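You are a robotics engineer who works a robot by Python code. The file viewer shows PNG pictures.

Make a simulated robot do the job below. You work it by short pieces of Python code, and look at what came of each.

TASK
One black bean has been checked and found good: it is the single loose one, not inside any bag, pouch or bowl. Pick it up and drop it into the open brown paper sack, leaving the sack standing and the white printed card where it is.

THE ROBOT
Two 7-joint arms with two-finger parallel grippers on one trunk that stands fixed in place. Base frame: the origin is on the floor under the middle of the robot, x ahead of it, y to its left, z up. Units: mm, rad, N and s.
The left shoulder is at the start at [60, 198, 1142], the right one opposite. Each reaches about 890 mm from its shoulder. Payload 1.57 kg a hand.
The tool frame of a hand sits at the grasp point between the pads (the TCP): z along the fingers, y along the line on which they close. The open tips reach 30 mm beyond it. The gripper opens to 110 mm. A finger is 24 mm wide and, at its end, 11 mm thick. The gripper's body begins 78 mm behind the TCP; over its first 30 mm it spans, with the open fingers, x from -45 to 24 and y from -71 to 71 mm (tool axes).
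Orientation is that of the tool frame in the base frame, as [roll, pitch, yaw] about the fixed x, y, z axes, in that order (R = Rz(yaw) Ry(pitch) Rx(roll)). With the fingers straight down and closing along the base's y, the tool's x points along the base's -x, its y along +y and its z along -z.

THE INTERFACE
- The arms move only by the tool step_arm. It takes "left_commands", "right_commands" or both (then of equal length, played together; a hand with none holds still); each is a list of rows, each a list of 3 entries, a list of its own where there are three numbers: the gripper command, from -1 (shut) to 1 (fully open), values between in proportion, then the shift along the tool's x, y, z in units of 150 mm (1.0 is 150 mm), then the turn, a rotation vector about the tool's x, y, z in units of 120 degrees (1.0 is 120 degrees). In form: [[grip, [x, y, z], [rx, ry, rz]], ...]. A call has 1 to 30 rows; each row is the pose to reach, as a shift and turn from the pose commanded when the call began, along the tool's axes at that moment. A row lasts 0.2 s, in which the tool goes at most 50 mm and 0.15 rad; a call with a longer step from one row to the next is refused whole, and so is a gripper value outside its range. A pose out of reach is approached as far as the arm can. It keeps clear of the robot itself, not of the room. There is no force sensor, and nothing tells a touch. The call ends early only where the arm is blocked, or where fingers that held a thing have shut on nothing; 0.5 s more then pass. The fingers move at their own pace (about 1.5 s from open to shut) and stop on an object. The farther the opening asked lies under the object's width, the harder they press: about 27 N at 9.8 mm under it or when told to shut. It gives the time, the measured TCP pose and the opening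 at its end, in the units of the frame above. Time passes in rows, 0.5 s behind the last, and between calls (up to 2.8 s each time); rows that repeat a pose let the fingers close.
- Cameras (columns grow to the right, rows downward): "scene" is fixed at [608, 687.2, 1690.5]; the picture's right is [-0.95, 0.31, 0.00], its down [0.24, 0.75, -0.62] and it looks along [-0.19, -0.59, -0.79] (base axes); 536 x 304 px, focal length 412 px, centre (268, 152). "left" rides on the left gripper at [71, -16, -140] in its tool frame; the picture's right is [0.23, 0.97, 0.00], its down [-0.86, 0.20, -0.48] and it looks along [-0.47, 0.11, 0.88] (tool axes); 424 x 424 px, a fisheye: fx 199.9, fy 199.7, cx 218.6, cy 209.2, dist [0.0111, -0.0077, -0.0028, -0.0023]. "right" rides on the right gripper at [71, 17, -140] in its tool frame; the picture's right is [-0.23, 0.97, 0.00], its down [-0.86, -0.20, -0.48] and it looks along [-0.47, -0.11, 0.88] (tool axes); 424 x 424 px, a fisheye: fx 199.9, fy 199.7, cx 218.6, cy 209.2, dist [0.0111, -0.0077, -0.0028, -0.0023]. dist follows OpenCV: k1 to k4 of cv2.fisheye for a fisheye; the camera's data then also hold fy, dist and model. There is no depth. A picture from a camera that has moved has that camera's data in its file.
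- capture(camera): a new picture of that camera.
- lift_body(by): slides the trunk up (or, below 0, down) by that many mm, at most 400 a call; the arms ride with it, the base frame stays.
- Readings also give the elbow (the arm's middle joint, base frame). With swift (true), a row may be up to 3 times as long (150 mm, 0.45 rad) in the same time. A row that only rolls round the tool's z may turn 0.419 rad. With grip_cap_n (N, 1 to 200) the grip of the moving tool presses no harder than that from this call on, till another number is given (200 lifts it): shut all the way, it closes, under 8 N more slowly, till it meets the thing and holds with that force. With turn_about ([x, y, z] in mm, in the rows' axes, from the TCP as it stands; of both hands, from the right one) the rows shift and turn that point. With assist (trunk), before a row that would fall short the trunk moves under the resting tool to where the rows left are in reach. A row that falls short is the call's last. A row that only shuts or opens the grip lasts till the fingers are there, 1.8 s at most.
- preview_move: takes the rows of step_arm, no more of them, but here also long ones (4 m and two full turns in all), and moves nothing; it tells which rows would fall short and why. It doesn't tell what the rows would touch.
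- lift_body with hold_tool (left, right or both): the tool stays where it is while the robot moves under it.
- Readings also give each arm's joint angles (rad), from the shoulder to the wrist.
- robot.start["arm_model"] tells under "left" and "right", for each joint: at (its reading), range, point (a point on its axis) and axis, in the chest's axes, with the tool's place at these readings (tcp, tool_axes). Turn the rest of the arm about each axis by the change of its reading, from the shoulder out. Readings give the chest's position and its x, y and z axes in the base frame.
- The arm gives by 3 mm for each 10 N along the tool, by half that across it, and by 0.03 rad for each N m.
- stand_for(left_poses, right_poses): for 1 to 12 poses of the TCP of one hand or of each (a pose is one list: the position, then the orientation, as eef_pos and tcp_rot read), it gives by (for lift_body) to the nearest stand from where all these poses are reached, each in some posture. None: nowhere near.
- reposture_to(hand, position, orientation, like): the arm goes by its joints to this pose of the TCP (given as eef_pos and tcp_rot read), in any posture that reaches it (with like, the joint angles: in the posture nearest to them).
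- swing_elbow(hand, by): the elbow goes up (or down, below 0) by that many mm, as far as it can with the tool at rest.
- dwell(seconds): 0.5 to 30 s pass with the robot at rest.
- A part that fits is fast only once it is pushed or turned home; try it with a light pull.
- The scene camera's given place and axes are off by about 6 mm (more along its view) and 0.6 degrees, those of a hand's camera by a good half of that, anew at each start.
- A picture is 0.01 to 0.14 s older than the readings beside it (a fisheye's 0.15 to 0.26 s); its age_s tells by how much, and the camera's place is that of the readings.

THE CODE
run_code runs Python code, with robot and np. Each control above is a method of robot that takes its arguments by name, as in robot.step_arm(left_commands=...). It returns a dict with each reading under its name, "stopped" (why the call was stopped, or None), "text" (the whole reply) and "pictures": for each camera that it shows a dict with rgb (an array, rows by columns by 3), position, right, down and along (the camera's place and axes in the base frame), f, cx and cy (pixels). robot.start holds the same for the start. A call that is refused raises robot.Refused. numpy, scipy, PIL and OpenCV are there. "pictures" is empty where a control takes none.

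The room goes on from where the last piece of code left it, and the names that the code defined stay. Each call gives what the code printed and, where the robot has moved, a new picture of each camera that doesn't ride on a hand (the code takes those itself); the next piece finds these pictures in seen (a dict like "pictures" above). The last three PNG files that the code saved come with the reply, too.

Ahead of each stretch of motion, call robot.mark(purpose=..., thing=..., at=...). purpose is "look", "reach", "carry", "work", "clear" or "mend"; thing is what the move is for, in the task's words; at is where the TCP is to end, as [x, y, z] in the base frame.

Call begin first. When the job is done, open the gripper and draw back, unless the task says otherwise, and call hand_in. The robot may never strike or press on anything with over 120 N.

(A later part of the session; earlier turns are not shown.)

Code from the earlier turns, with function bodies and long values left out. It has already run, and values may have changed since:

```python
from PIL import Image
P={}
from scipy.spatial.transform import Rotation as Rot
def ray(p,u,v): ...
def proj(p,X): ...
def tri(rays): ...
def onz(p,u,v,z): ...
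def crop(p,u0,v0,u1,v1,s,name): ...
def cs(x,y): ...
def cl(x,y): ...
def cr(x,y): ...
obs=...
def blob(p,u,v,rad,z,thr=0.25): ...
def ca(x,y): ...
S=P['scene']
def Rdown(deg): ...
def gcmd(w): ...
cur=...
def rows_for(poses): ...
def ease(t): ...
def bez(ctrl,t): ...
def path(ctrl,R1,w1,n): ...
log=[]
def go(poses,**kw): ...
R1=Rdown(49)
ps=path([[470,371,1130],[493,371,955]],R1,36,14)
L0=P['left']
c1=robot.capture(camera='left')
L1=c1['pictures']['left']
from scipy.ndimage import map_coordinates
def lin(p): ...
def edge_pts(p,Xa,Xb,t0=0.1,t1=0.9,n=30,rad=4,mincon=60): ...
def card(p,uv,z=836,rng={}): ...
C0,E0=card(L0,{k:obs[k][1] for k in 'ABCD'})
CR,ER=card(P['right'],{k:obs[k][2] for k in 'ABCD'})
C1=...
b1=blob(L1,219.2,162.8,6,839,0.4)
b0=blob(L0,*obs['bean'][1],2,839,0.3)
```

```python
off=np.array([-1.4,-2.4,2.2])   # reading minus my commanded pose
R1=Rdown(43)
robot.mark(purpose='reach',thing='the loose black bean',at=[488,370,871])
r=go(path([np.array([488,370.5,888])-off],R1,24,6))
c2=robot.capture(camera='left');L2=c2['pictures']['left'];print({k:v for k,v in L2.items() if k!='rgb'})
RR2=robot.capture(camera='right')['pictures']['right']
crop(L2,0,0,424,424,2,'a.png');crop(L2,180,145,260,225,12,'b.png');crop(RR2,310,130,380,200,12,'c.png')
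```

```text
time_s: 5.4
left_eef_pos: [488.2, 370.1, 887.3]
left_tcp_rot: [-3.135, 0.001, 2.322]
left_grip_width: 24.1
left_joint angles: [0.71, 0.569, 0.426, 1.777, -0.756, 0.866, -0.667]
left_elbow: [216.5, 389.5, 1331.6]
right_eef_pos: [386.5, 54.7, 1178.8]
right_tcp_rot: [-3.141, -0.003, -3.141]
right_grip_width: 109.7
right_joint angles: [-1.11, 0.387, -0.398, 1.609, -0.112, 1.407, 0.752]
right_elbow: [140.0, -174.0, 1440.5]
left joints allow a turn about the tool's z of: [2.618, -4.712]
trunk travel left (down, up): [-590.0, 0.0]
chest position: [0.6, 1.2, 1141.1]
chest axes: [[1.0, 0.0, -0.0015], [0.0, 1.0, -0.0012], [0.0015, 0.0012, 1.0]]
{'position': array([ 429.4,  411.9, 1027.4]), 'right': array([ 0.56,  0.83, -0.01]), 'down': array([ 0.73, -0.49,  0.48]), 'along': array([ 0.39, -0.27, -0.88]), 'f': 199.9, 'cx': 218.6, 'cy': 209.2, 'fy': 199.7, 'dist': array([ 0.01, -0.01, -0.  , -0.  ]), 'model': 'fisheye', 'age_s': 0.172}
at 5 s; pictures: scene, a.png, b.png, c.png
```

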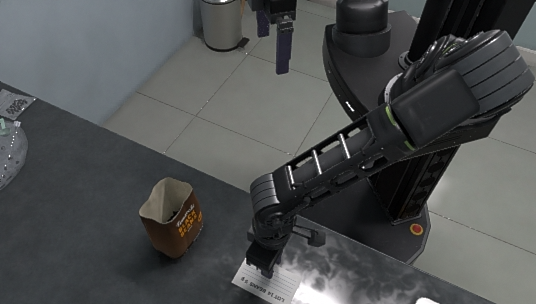

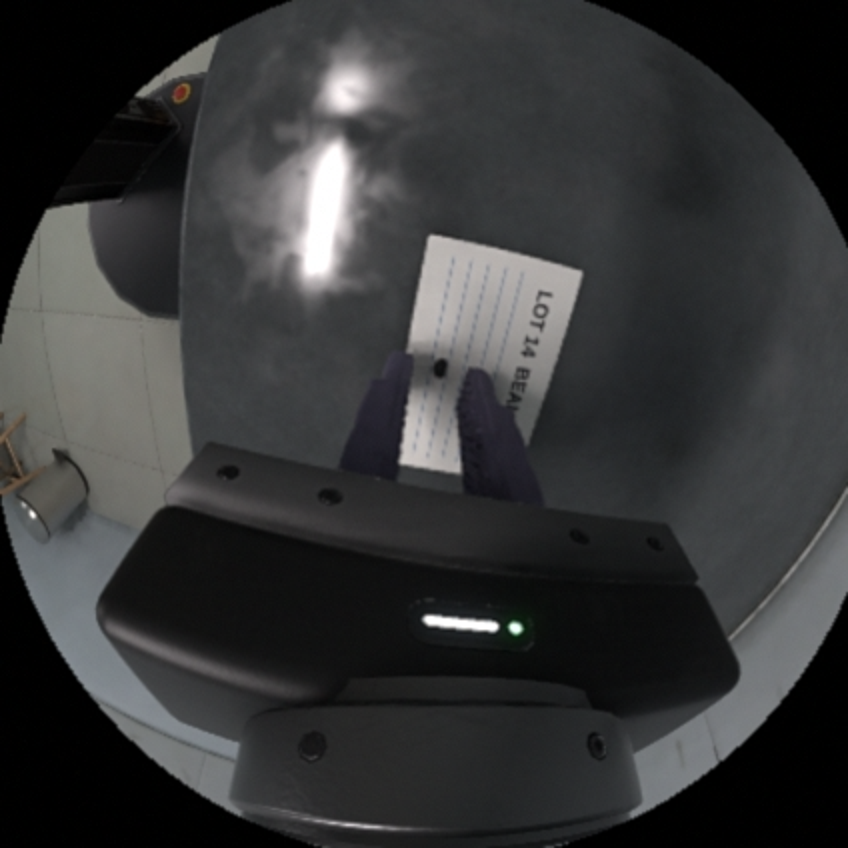

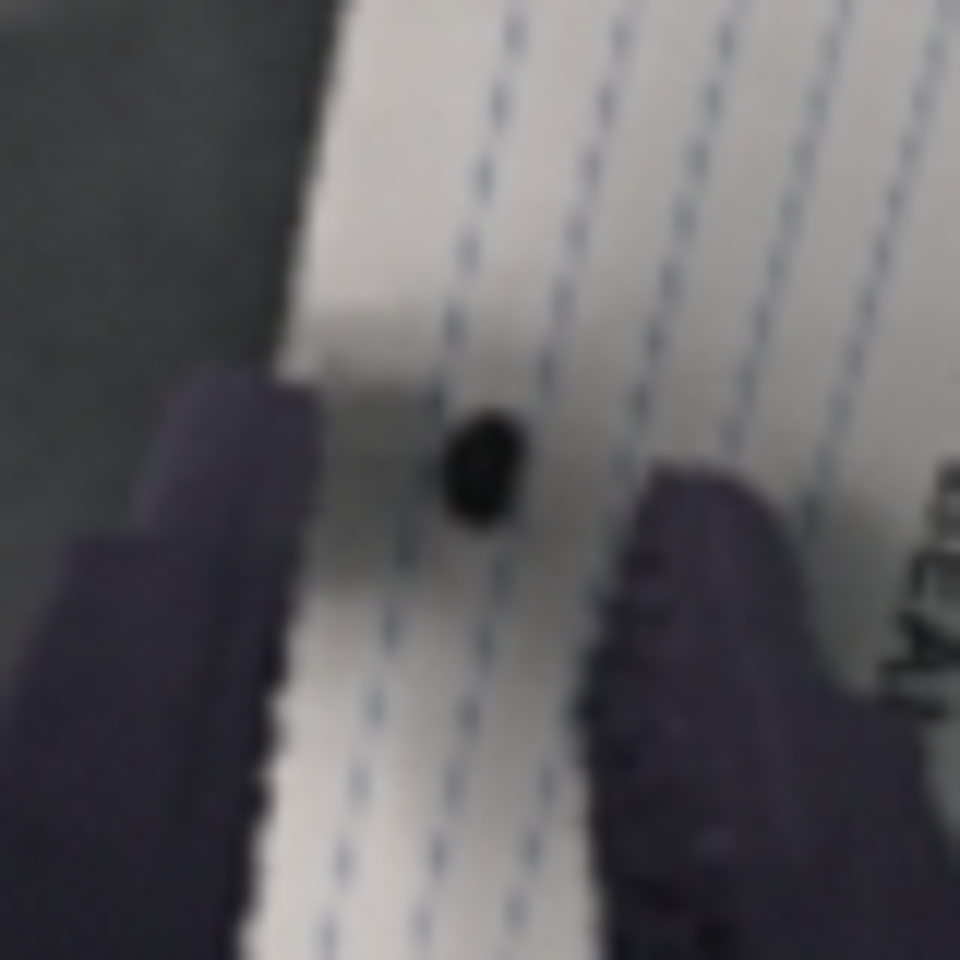

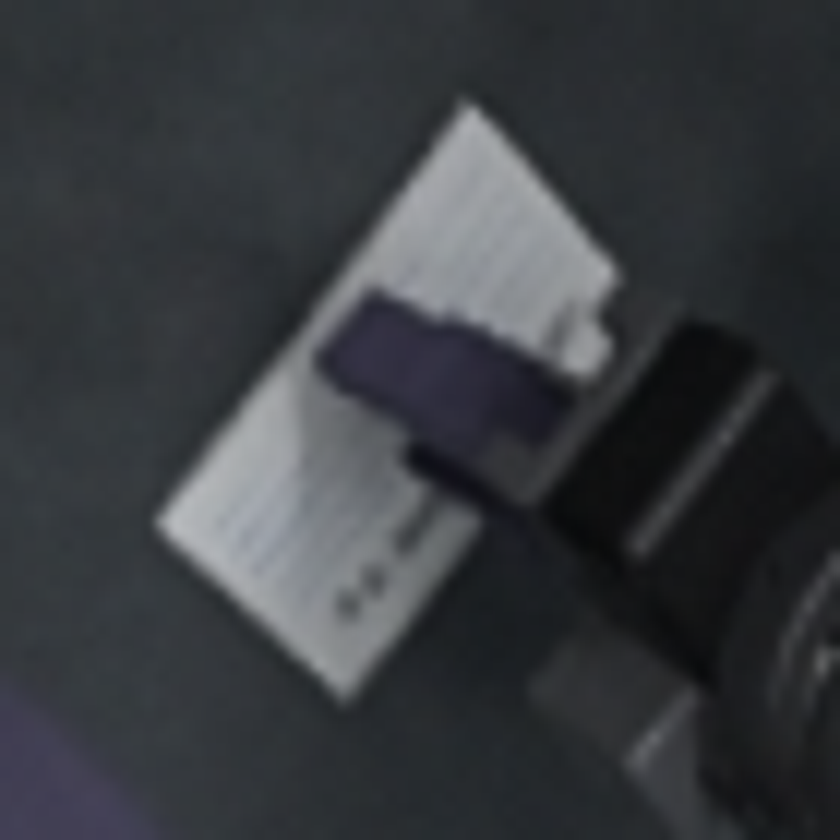

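```python
S2=seen['scene']
def avg(cam,n=6):
    ps=[robot.capture(camera=cam)['pictures'][cam] for _ in range(n)]
    q=dict(ps[0]);q['rgb']=np.mean([p['rgb'].astype(float) for p in ps],0).round().astype(np.uint8);return q
L2=avg('left');RR2=avg('right');S2=avg('scene');print(L2['position'])
import functools
_e=edge_pts
def edge_pts(p,Xa,Xb,t0=.1,t1=.9): return _e(p,Xa,Xb,t0,t1,mincon=35)
C2,E2=card(L2,{'A':(196,231),'B':(255,241),'C':(291,135.5),'D':(214.5,117)},rng={'AB':(.1,.5),'BC':(.35,.92),'DA':(.05,.42)})
for k in 'ABCD': print(k,tri([ray(L2,*C2[k]),ray(L1,*C1[k])]))
# scale between the two pictures on the plane z=836
def simil(A,B):
    a=(A-A.mean(0))@[1,1j];b=(B-B.mean(0))@[1,1j];s=(a.conj()@b)/(a.conj()@a);return abs(s),np.degrees(np.angle(s)),B.mean(0)-A.mean(0)
for z in (834,836,838,840,842,844):
    W=[np.array([onz(p,*C[k],z)[:2] for k in 'ABCD']) for p,C in ((L0,C0),(L1,C1),(L2,C2))]
    print(z,simil(W[1],W[2]),simil(W[0],W[2]))
T2=np.array(r['left_eef_pos']);Rm=Rot.from_euler('xyz',r['left_tcp_rot']).as_matrix()
for y in (-12.05,12.05):
    for x in (12,-12):
        q=proj(L2,T2+Rm@np.array([x,y,30.]));print(x,y,(q+.5-[180,145])*12)
bu=(180+483/12-.5,145+470/12-.5)
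print(tri([ray(L2,*bu),ray(L1,204+376/24-.5,148+364/24-.5)]))
for z in (838,841,844): print(z,onz(L2,*bu,z),Rm.T@(onz(L2,*bu,z)-T2))
for x in (12,-12):
    for y in (-23,-12): print('R',x,y,(proj(RR2,T2+Rm@np.array([x,y,30.]))+.5-[310,130])*12)
    for y in (23,12): print('S',x,y,(proj(S2,T2+Rm@np.array([x,y,30.]))+.5-[220,240])*10)
crop(S2,220,240,320,304,10,'a.png');crop(L2,180,145,260,225,12,'b.png');crop(RR2,310,130,380,200,12,'c.png')
```

```text
[ 429.4  411.9 1027.4]
{'A': array([521.82, 312.46]), 'B': array([576.42, 366.51]), 'C': array([485.85, 457.69]), 'D': array([431.51, 403.48])} [np.float64(76.8), np.float64(128.5), np.float64(76.8), np.float64(128.2)] [30, 30, 30, 30]
A (array([523.33, 309.78, 831.62]), [0.7, 0.7])
B (array([576.3 , 366.15, 835.9 ]), [0.4, 0.4])
C (array([482.01, 454.64, 848.96]), [0.1, 0.1])
D (array([430.81, 402.88, 823.3 ]), [0.8, 0.8])
834 (np.float64(0.9941073128043192), np.float64(-0.057873501103615846), array([1.12, 0.62])) (np.float64(0.9935218385641129), np.float64(-0.282561147212027), array([-2.34, -3.09]))
836 (np.float64(0.9913687826967446), np.float64(-0.057873501103619836), array([0.92, 0.76])) (np.float64(0.987329128318214), np.float64(-0.2825611472120418), array([-1.87, -2.68]))
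838 (np.float64(0.9885879423518961), np.float64(-0.05787350110360039), array([0.73, 0.9 ])) (np.float64(0.9810847906421708), np.float64(-0.28256114721201564), array([-1.39, -2.28]))
840 (np.float64(0.9857638035976295), np.float64(-0.05787350110363044), array([0.53, 1.04])) (np.float64(0.9747881772216649), np.float64(-0.2825611472120246), array([-0.91, -1.87]))
842 (np.float64(0.9828953472481616), np.float64(-0.05787350110360784), array([0.33, 1.18])) (np.float64(0.9684386288417607), np.float64(-0.28256114721202685), array([-0.43, -1.46]))
844 (np.float64(0.9799815218777435), np.float64(-0.05787350110361905), array([0.13, 1.32])) (np.float64(0.962035475156833), np.float64(-0.2825611472120349), array([ 0.05, -1.06]))
12 -12.05 [337.96 369.57]
-12 -12.05 [275.81 651.63]
12 12.05 [650.48 438.23]
-12 12.05 [572.91 713.42]
(array([488.74, 370.84, 840.36]), [0.7, 0.7])
838 [490.01 370.77 838.  ] [-0.7   2.1  49.29]
841 [489.05 371.42 841.  ] [ 0.43  1.83 46.29]
844 [488.09 372.07 844.  ] [ 1.56  1.55 43.29]
R 12 -23 [373.06 256.58]
R 12 -12 [400.73 287.66]
S 12 23 [562.13 430.47]
S 12 12 [587.35 384.8 ]
R -12 -23 [310.37 337.72]
R -12 -12 [338.55 368.04]
S -12 23 [460.46 375.33]
S -12 12 [486.17 330.42]
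at 5 s; pictures: a.png, b.png, c.png
```

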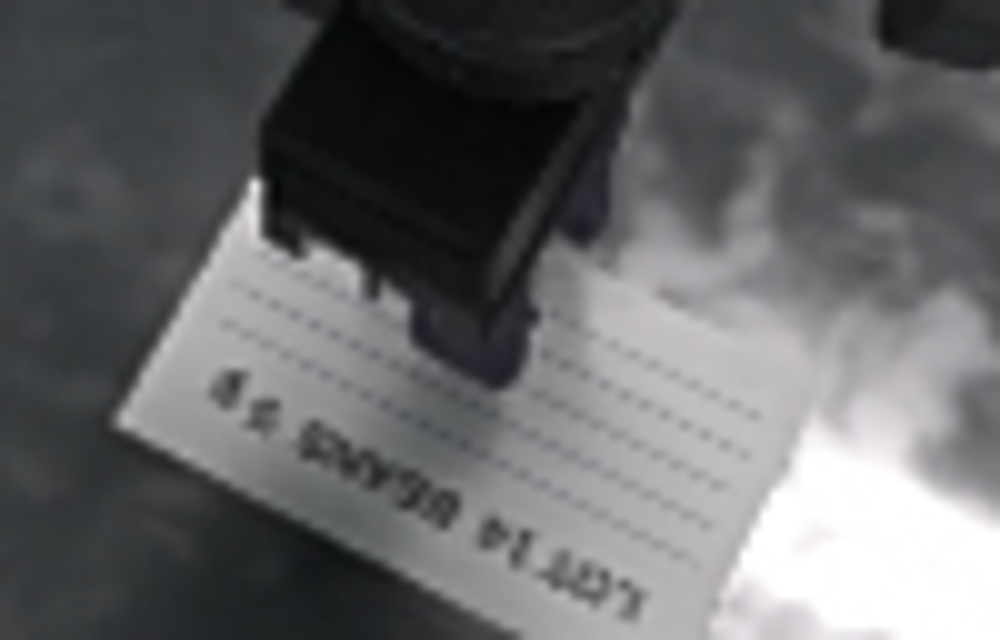

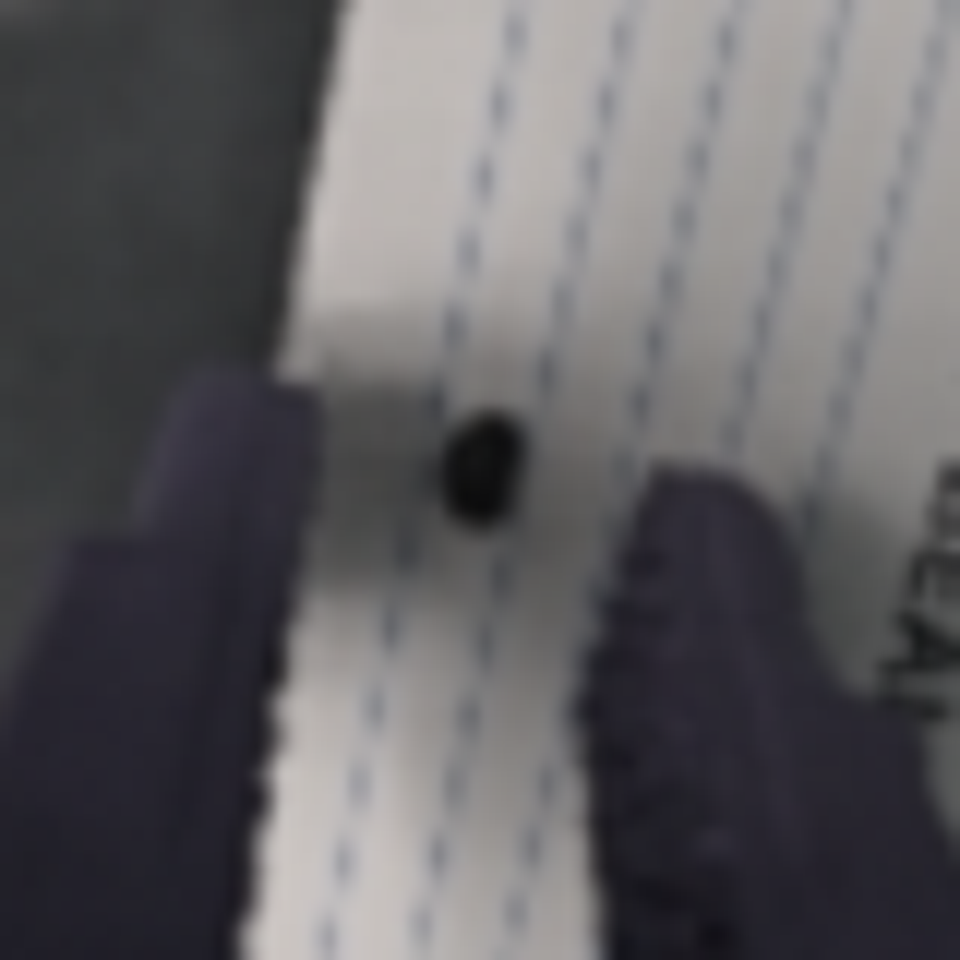

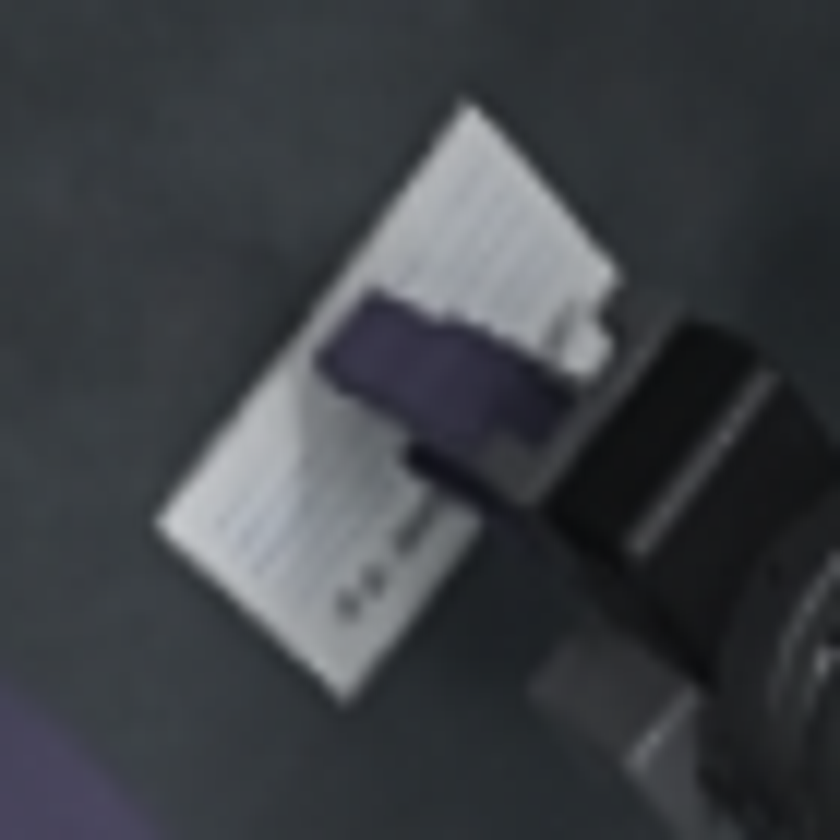

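```python
from scipy.ndimage import gaussian_filter, binary_erosion
def projN(p,X):
    d=X-p['position'];c=np.stack([d@p['right'],d@p['down'],d@p['along']],-1)
    if p.get('model')=='fisheye':
        r=np.hypot(c[...,0],c[...,1]);th=np.arctan2(r,c[...,2]);k=p['dist']
        td=th*(1+k[0]*th**2+k[1]*th**4+k[2]*th**6+k[3]*th**8)
        return p['cx']+p['f']*td*c[...,0]/r,p['cy']+p['fy']*td*c[...,1]/r
    return p['cx']+p['f']*c[...,0]/c[...,2],p['cy']+p['f']*c[...,1]/c[...,2]
cc=np.array([503.9,385.0]);ang=np.radians(44.8)
res=0.2
aa,bb=np.meshgrid(np.arange(-45,45,res),np.arange(72,-72,-res))
def rect(p,z=836,s=1,da=0,t=(0,0)):
    e1=np.array([np.cos(ang+da),np.sin(ang+da)]);e2=np.array([-e1[1],e1[0]])
    XY=cc+np.array(t)+s*(aa[...,None]*e1+bb[...,None]*e2)
    u,v=projN(p,np.concatenate([XY,np.full(aa.shape+(1,),z)],-1))
    return map_coordinates(lin(p),[v,u],order=3)
ims=[rect(p) for p in (L1,L2,S,P['right'])]
Image.fromarray(np.clip(np.hstack(ims),0,255).astype(np.uint8)).save('a.png')
for nm,I in zip(['L1','L2','S','R'],ims):
    m=(bb[:,0]>15)&(bb[:,0]<50);pr=I[m].mean(0);x=aa[0]
    hp=pr-gaussian_filter(pr,15)
    from scipy.signal import find_peaks
    pk,_=find_peaks(-hp,prominence=3)
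    def sub(y,i): return i+0.5*(y[i-1]-y[i+1])/(y[i-1]-2*y[i]+y[i+1])
    print(nm,'lines',np.array([-45+res*sub(hp,i) for i in pk]))
    g=np.gradient(pr);print('  edges',-45+res*sub(g,g.argmax()),-45+res*sub(g,g.argmin()))
    m=(aa[0]>-30)&(aa[0]<-5);pr=I[:,m].mean(1);g=np.gradient(pr);print('  ends',72-res*sub(g,g[:100].argmax()),72-res*sub(g,600+g[600:].argmin()))
print(P['right']['position'],RR2['position'],P['right']['along']*1000,RR2['along']*1000)
```

```text
L1 lines [-41.73 -26.17 -17.62  -9.2   -0.64   7.78  19.32  23.98  30.87  39.44]
  edges -40.01494384382981 37.57393452825289
  ends 64.89257632100828 -64.68921682070842
L2 lines [-39.77 -30.42 -24.69 -16.22  -7.89   0.58   8.89  19.96  25.1   31.78
  39.88]
  edges -38.38233148062902 38.47083214537214
  ends 64.21218237664583 -64.17724240531709
S lines [-34.92 -27.23 -18.77 -10.34  -1.8    6.65  11.71  17.78  23.03  38.59]
  edges -17.52909573974274 21.6642558673377
  ends 62.449929954611164 -64.68662022927194
R lines [-35.38 -18.26  -9.46  -1.86   7.65  15.28  29.39]
Traceback (most recent call last):
  File "code11", line 27, in <module>
    g=np.gradient(pr);print('  edges',-45+res*sub(g,g.argmax()),-45+res*sub(g,g.argmin()))
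                                                                        ~~~^^^^^^^^^^^^^^
  File "code11", line 25, in sub
    def sub(y,i): return i+0.5*(y[i-1]-y[i+1])/(y[i-1]-2*y[i]+y[i+1])
                                       ~^^^^^
IndexError: index 450 is out of bounds for axis 0 with size 450
at 5 s; pictures: a.png
```

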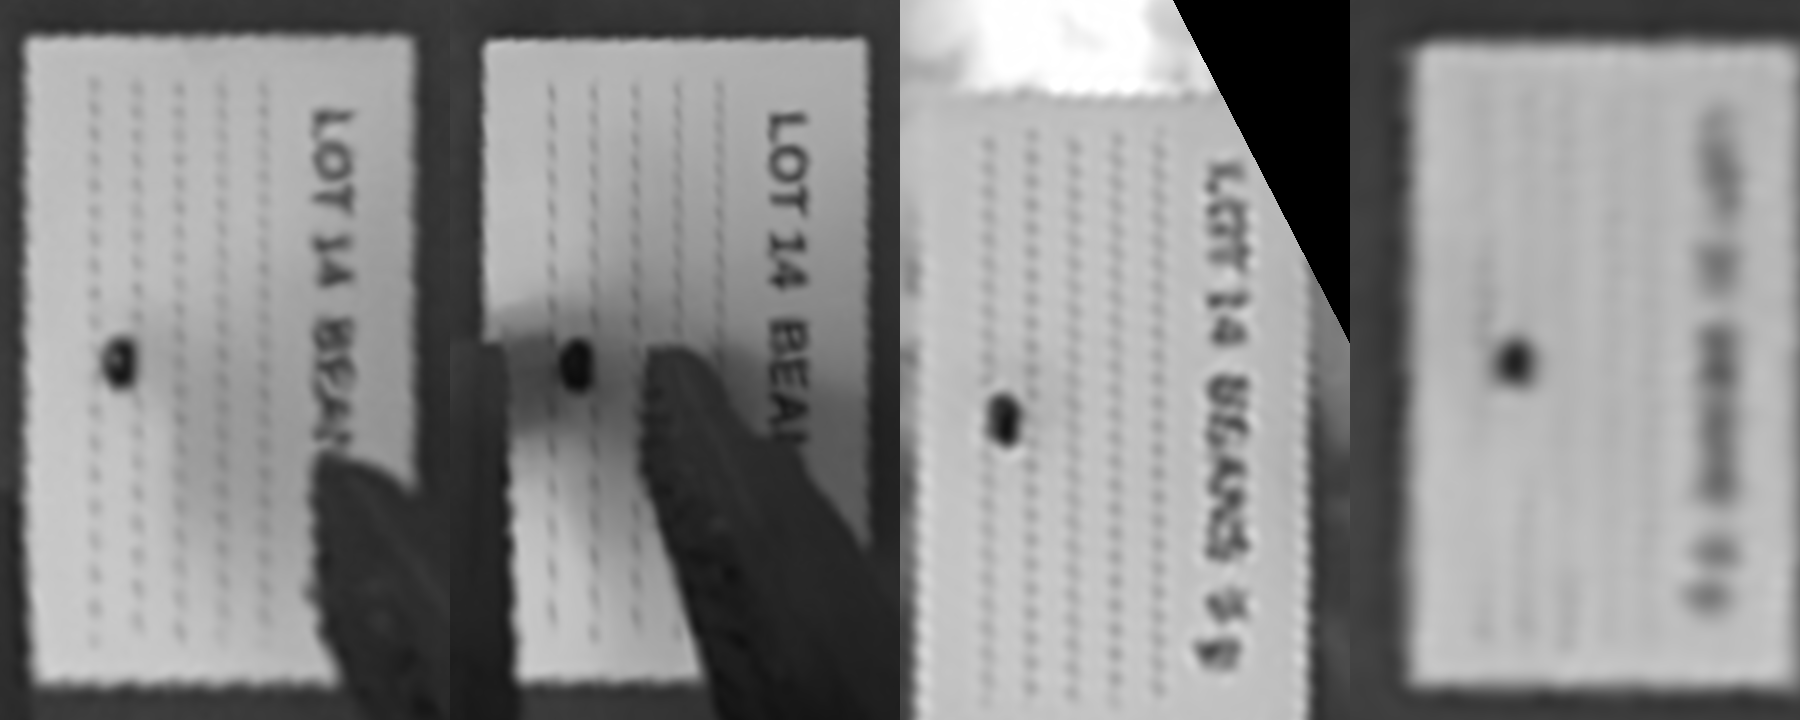

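```python
robot.mark(purpose='reach',thing='the loose black bean',at=[490,371.5,870.5])
tgt=cur['p']+R1@np.array([0,2.1,16.8])
r=go(path([tgt],R1,24,3))
L3=avg('left');RR3=avg('right');S3=avg('scene');print(L3['position'])
crop(S3,220,240,320,304,10,'a.png');crop(L3,180,145,260,225,12,'b.png');crop(RR3,310,130,380,200,12,'c.png')
```

```text
time_s: 6.3
left_eef_pos: [489.2, 371.0, 872.2]
left_tcp_rot: [-3.139, -0.001, 2.321]
left_grip_width: 24.1
left_joint angles: [0.703, 0.604, 0.407, 1.768, -0.778, 0.838, -0.653]
left_elbow: [223.5, 391.4, 1321.2]
right_eef_pos: [386.1, 54.5, 1179.0]
right_tcp_rot: [-3.141, -0.003, -3.141]
right_grip_width: 109.7
right_joint angles: [-1.11, 0.389, -0.398, 1.609, -0.112, 1.407, 0.752]
right_elbow: [140.0, -174.0, 1440.5]
left joints allow a turn about the tool's z of: [2.618, -4.712]
trunk travel left (down, up): [-590.0, 0.0]
chest position: [0.2, 0.9, 1141.2]
chest axes: [[1.0, 0.0, -0.0012], [0.0, 1.0, -0.0009], [0.0012, 0.0009, 1.0]]
[ 430.8  413.4 1012.5]
at 6 s; pictures: scene, a.png, b.png, c.png
```

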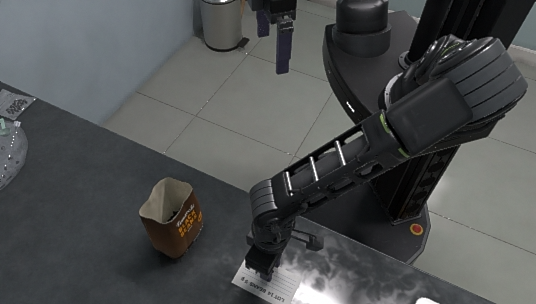

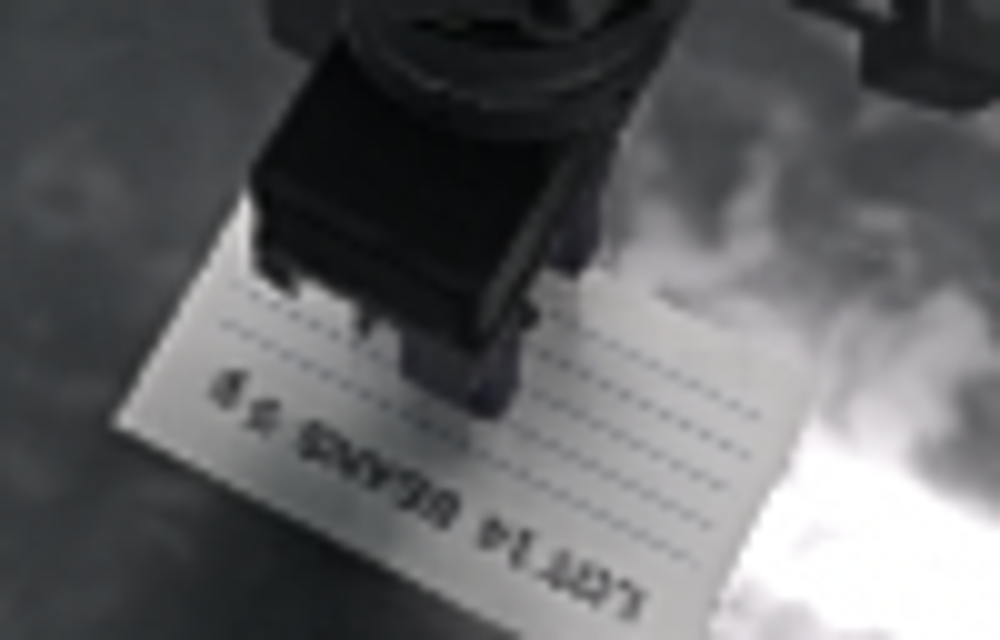

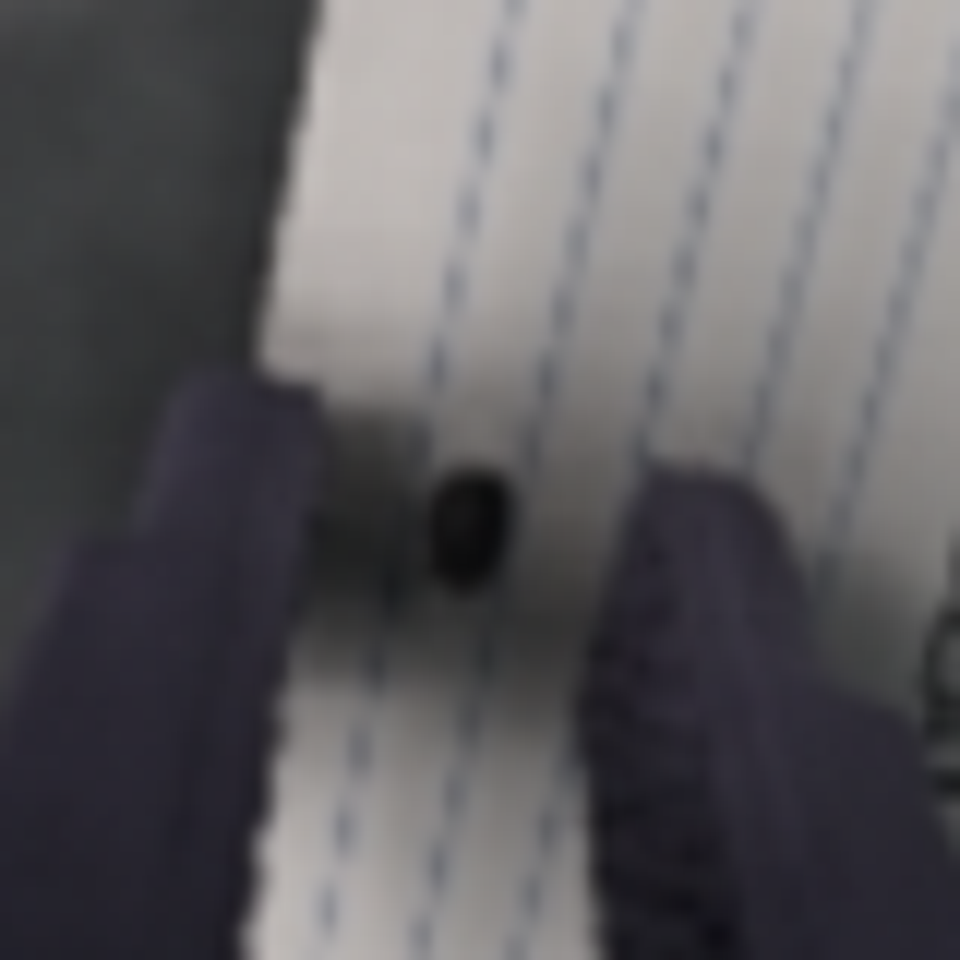

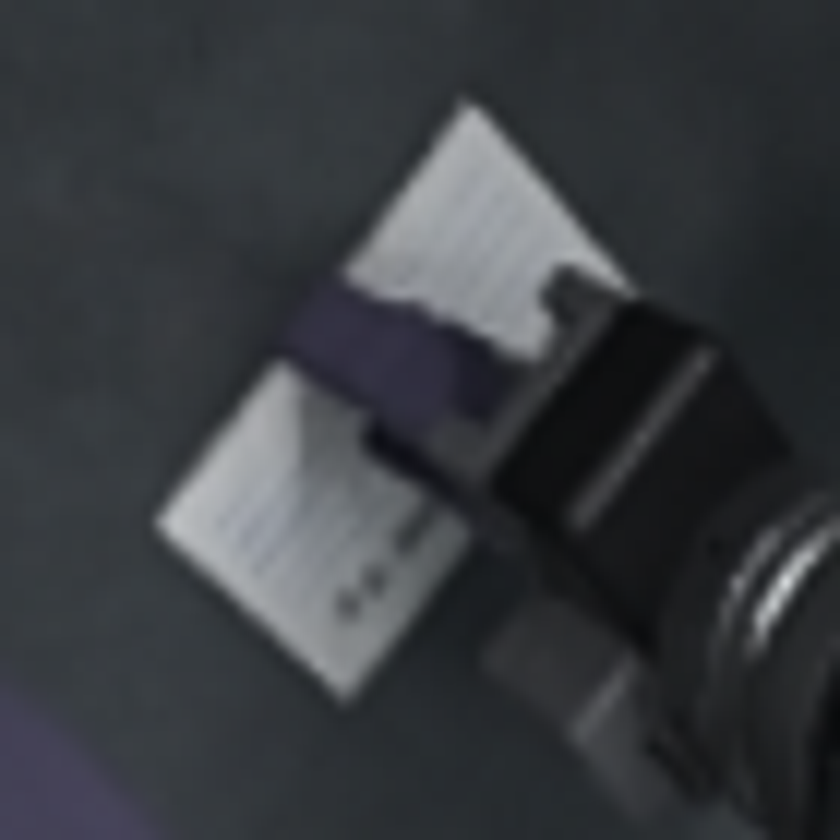

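```python
ims=[rect(p) for p in (L2,L3)]
Image.fromarray(np.clip(255*(np.clip(np.hstack(ims),0,255)/190)**0.8,0,255).astype(np.uint8)).resize((1350,1080),Image.BICUBIC).save('a.png')
for nm,I in zip(['L2','L3'],ims):
    m=(bb[:,0]>15)&(bb[:,0]<50);pr=I[m].mean(0);x=aa[0]
    hp=pr-gaussian_filter(pr,15)
    pk,_=find_peaks(-hp,prominence=3)
    print(nm,'lines',np.array([-45+res*sub(hp,i) for i in pk]))
    g=np.gradient(pr);print('  edges',-45+res*sub(g,g.argmax()),-45+res*sub(g,g.argmin()))
    m=(aa[0]>-28)&(aa[0]<-5);pr=I[:,m].mean(1);g=np.gradient(pr);print('  ends',72-res*sub(g,g[:100].argmax()),72-res*sub(g,600+g[600:-2].argmin()))
T3=np.array(r['left_eef_pos']);Rm3=Rot.from_euler('xyz',r['left_tcp_rot']).as_matrix()
bu3=(180+468/12-.5,145+532/12-.5)
print(tri([ray(L2,*bu),ray(L3,*bu3),ray(L1,204+376/24-.5,148+364/24-.5)]),tri([ray(L2,*bu),ray(L3,*bu3)]))
for z in (838,841,844): print(z,onz(L3,*bu3,z),Rm3.T@(onz(L3,*bu3,z)-T3))
def enh(p,box,s):
    a=np.array(Image.fromarray(p['rgb']).crop(box).resize(((box[2]-box[0])*s,(box[3]-box[1])*s),Image.BICUBIC)).astype(float)
    return np.clip(255*(np.clip(a-15,0,255)/170)**0.7,0,255).astype(np.uint8)
Image.fromarray(np.hstack([enh(p,(185,155,275,235),9) for p in (L2,L3)])).save('b.png')
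Image.fromarray(np.hstack([enh(p,(240,250,300,304),13) for p in (S2,S3)])).save('c.png')
# forward kinematics from the joint readings
am=robot.start['arm_model']['left']
def fk(rr):
    p=np.array(am['tcp'],float)
    for j in range(6,-1,-1):
        Rj=Rot.from_rotvec(np.array(am['axis'][j])*(rr['left_joint angles'][j]-am['at'][j])).as_matrix();o=np.array(am['point'][j]);p=o+Rj@(p-o)
    return np.array(rr['chest position'])+np.array(rr['chest axes']).T@p
for rr in [robot.start]+log: print(fk(rr),rr['left_eef_pos'])
```

```text
L2 lines [-39.77 -30.42 -24.69 -16.22  -7.89   0.58   8.89  19.96  25.1   31.78
  39.88]
  edges -38.38233148062902 38.47083214537214
  ends 64.21568444114156 -64.17583856194207
L3 lines [-38.45 -23.36 -14.76  -6.35   2.21  10.68  21.87  27.21  33.58  42.07]
  edges -37.17684100800743 40.754120896210054
  ends 65.47308372680338 -64.3817213121236
(array([489.63, 371.12, 838.84]), [0.2, 1.4, 1.4]) (array([491.97, 370.31, 833.35]), [0.7, 0.7])
838 [490.86 371.97 838.  ] [-0.45  1.96 34.19]
841 [489.82 372.68 841.  ] [ 0.78  1.69 31.2 ]
844 [488.79 373.4  844.  ] [ 2.    1.41 28.2 ]
[ 272.37  373.27 1179.41] [273.9, 373.7, 1177.9]
[489.5  367.38 956.48] [491.7, 368.0, 957.3]
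[486.81 370.45 887.23] [488.2, 370.1, 887.3]
[488.61 370.51 872.09] [489.2, 371.0, 872.2]
at 6 s; pictures: a.png, b.png, c.png
```

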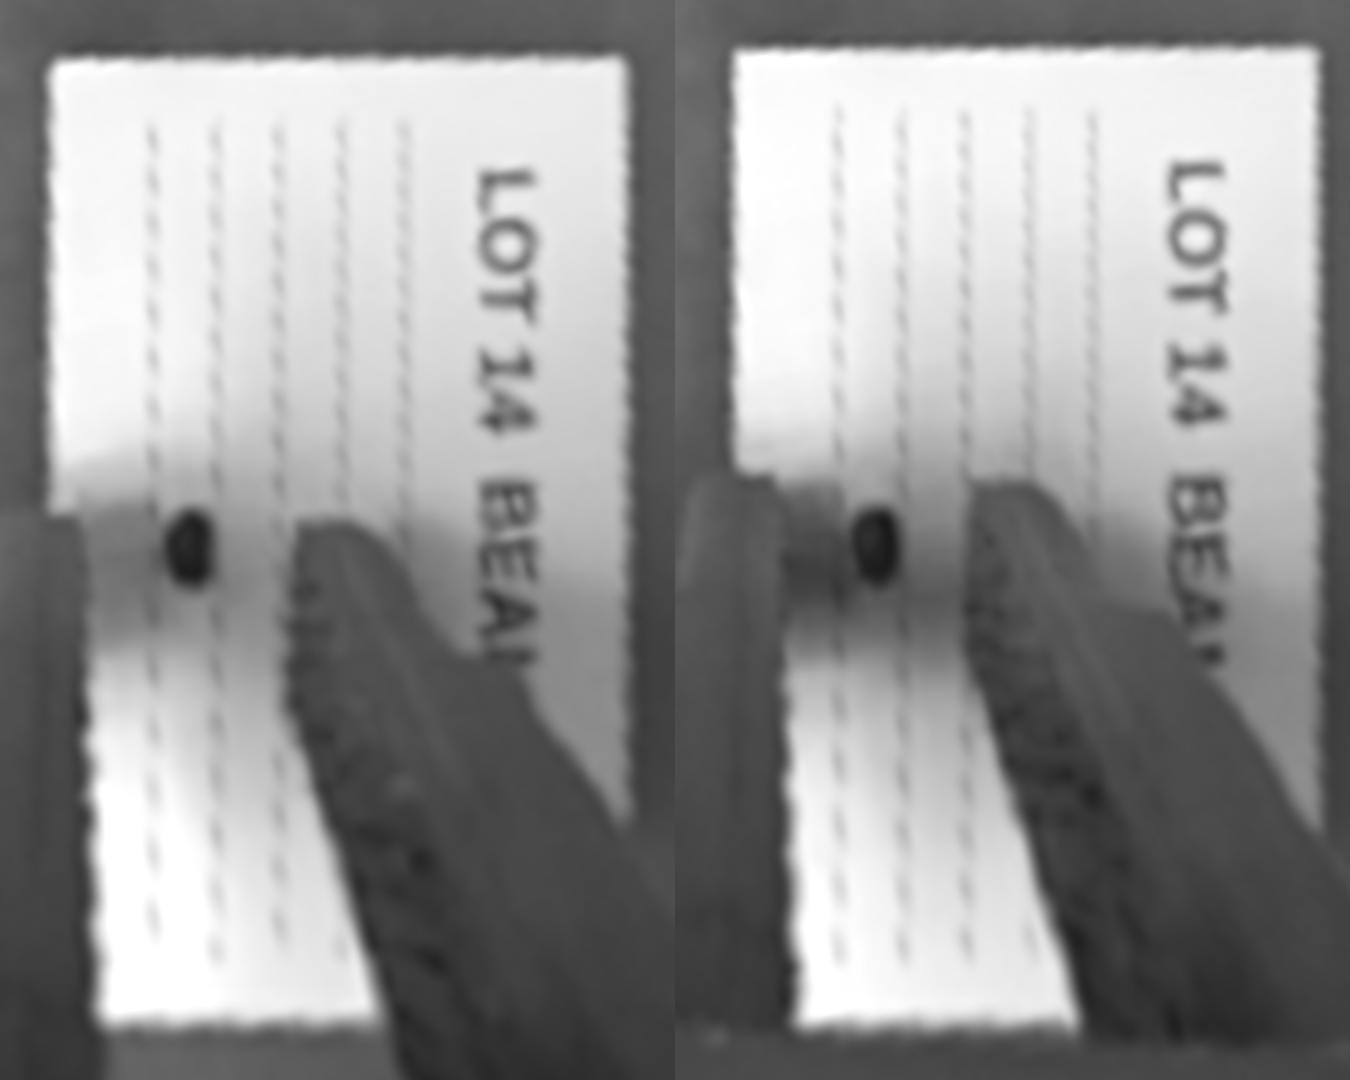

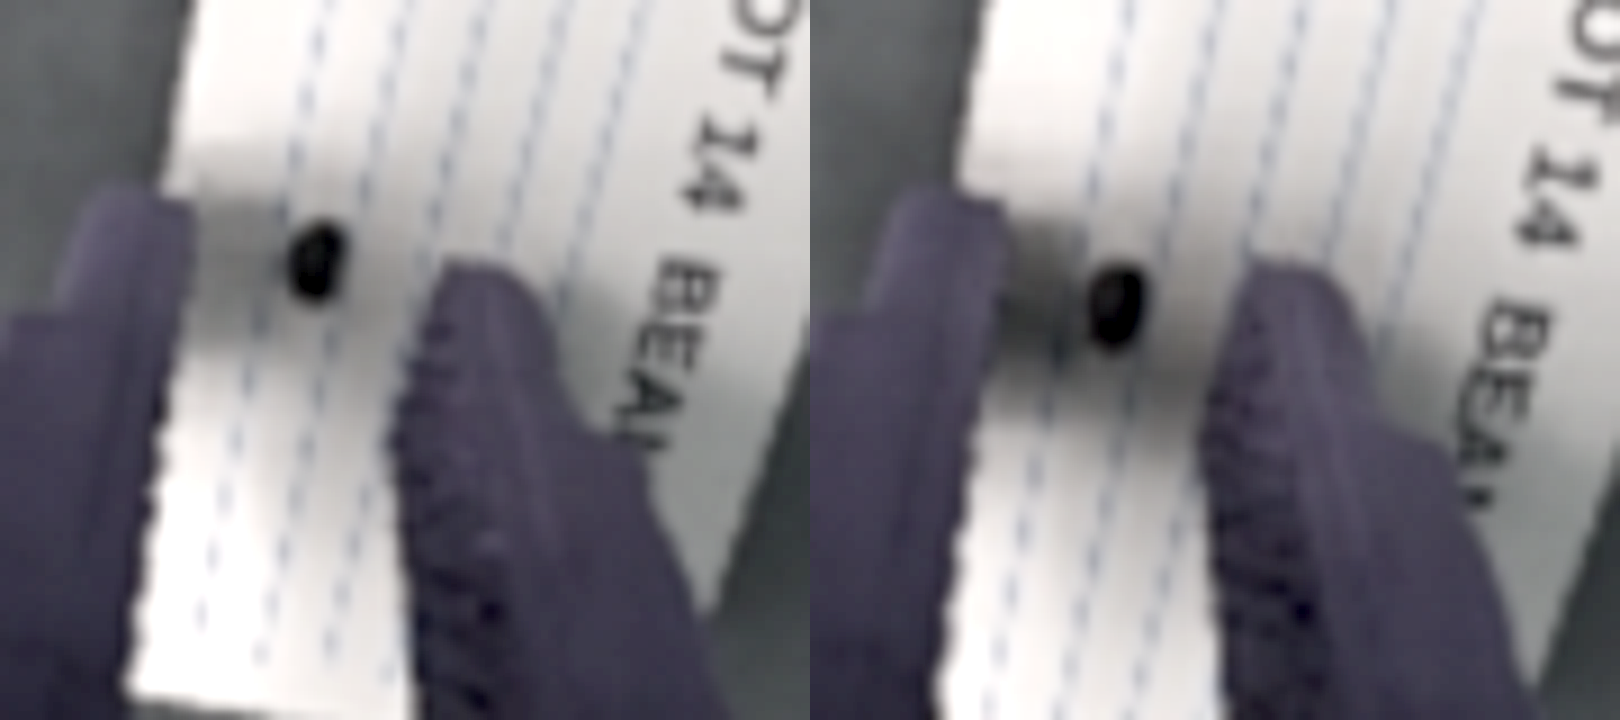

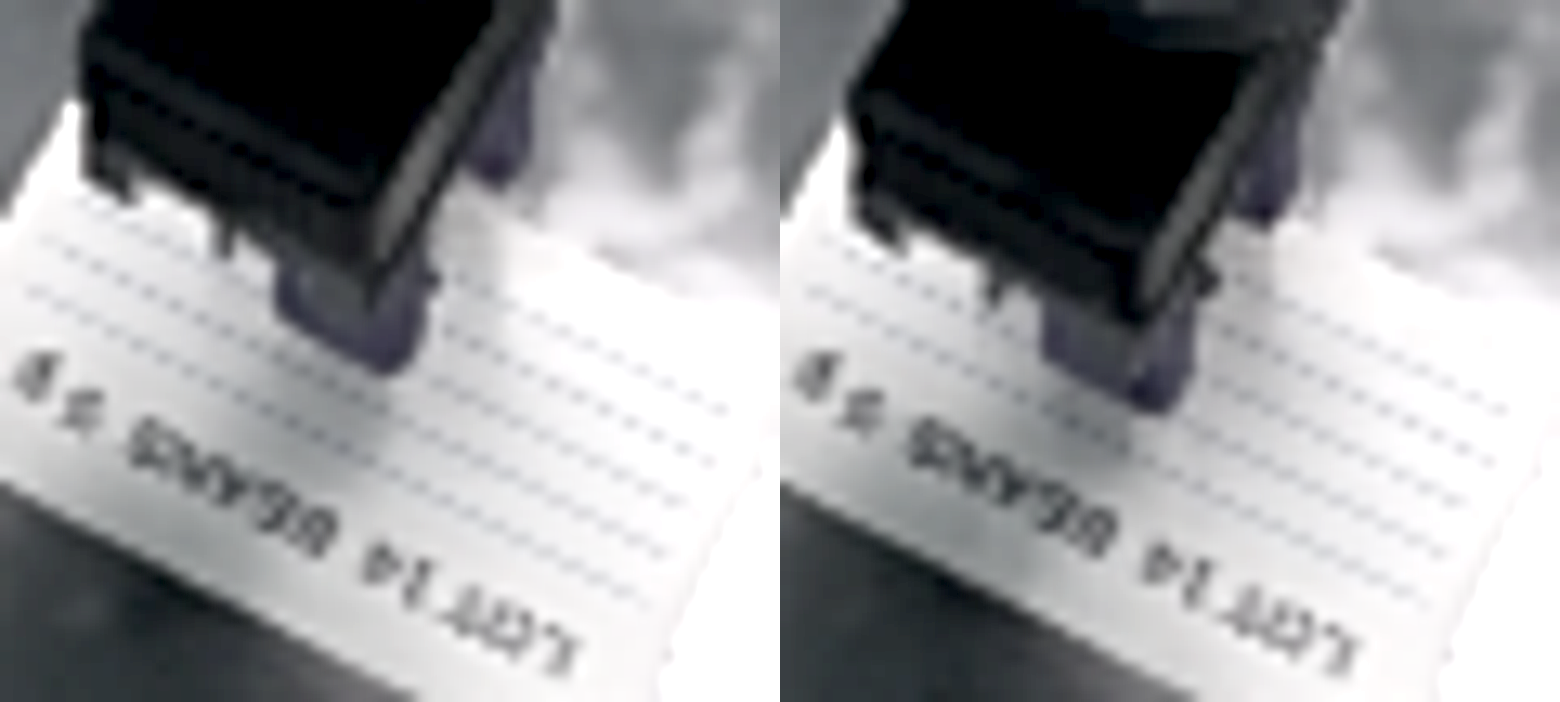

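```python
robot.mark(purpose='reach',thing='the loose black bean',at=[488.5,371.7,866])
tgt=cur['p']+R1@np.array([1.0,0,5.5])
r=go(path([tgt],R1,18,2))
def meas(p):
    I=rect(p)
    m=(bb[:,0]>15)&(bb[:,0]<50);pr=I[m].mean(0);hp=pr-gaussian_filter(pr,15);pk,_=find_peaks(-hp,prominence=3)
    ln=np.array([-45+res*sub(hp,i) for i in pk]);g=np.gradient(pr);w=res*(sub(g,g.argmin())-sub(g,g.argmax()))
    m=(aa[0]>-22)&(aa[0]<-8);pr=I[:,m].mean(1);g=np.gradient(pr);l=res*(sub(g,600+g[600:-2].argmin())-sub(g,g[:100].argmax()))
    h=p['position'][2]-836
    print('lines',ln,'w',round(w,2),'l',round(l,2),'h(129.5)',round(h*129.5/l,2),round(h*77.6/w,2))
L4=avg('left');RR4=avg('right');S4=avg('scene')
for p in (L2,L3,L4): meas(p)
Image.fromarray(np.hstack([enh(p,(185,155,275,235),9) for p in (L3,L4)])).save('a.png')
Image.fromarray(np.hstack([enh(p,(240,250,300,304),13) for p in (S3,S4)])).save('b.png')
Image.fromarray(np.hstack([enh(p,(315,130,375,195),13) for p in (RR3,RR4)])).save('c.png')
```

```text
time_s: 7.1
left_eef_pos: [490.3, 372.6, 871.1]
left_tcp_rot: [-3.14, 0.002, 2.322]
left_grip_width: 19.2
left_joint angles: [0.703, 0.606, 0.405, 1.766, -0.782, 0.834, -0.653]
left_elbow: [226.2, 392.3, 1320.9]
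right_eef_pos: [386.7, 54.9, 1178.1]
right_tcp_rot: [-3.141, -0.003, -3.141]
right_grip_width: 109.7
right_joint angles: [-1.108, 0.391, -0.398, 1.609, -0.112, 1.407, 0.752]
right_elbow: [139.7, -171.2, 1439.5]
left joints allow a turn about the tool's z of: [2.618, -4.712]
trunk travel left (down, up): [-590.0, 0.0]
chest position: [2.0, 1.2, 1141.8]
chest axes: [[1.0, 0.0, -0.0005], [0.0, 1.0, -0.0003], [0.0005, 0.0003, 1.0]]
lines [-39.77 -30.42 -24.69 -16.22  -7.89   0.58   8.89  19.96  25.1   31.78
  39.88] w 76.85 l 128.46 h(129.5) 192.94 193.26
lines [-38.45 -23.36 -14.76  -6.35   2.21  10.68  21.87  27.21  33.58  42.07] w 77.93 l 130.01 h(129.5) 175.81 175.75
lines [-39.1  -24.08 -15.54  -7.14   1.38   9.81  20.98  26.23  32.78  41.05] w 77.53 l 129.37 h(129.5) 175.57 175.56
at 7 s; pictures: scene, a.png, b.png, c.png
```

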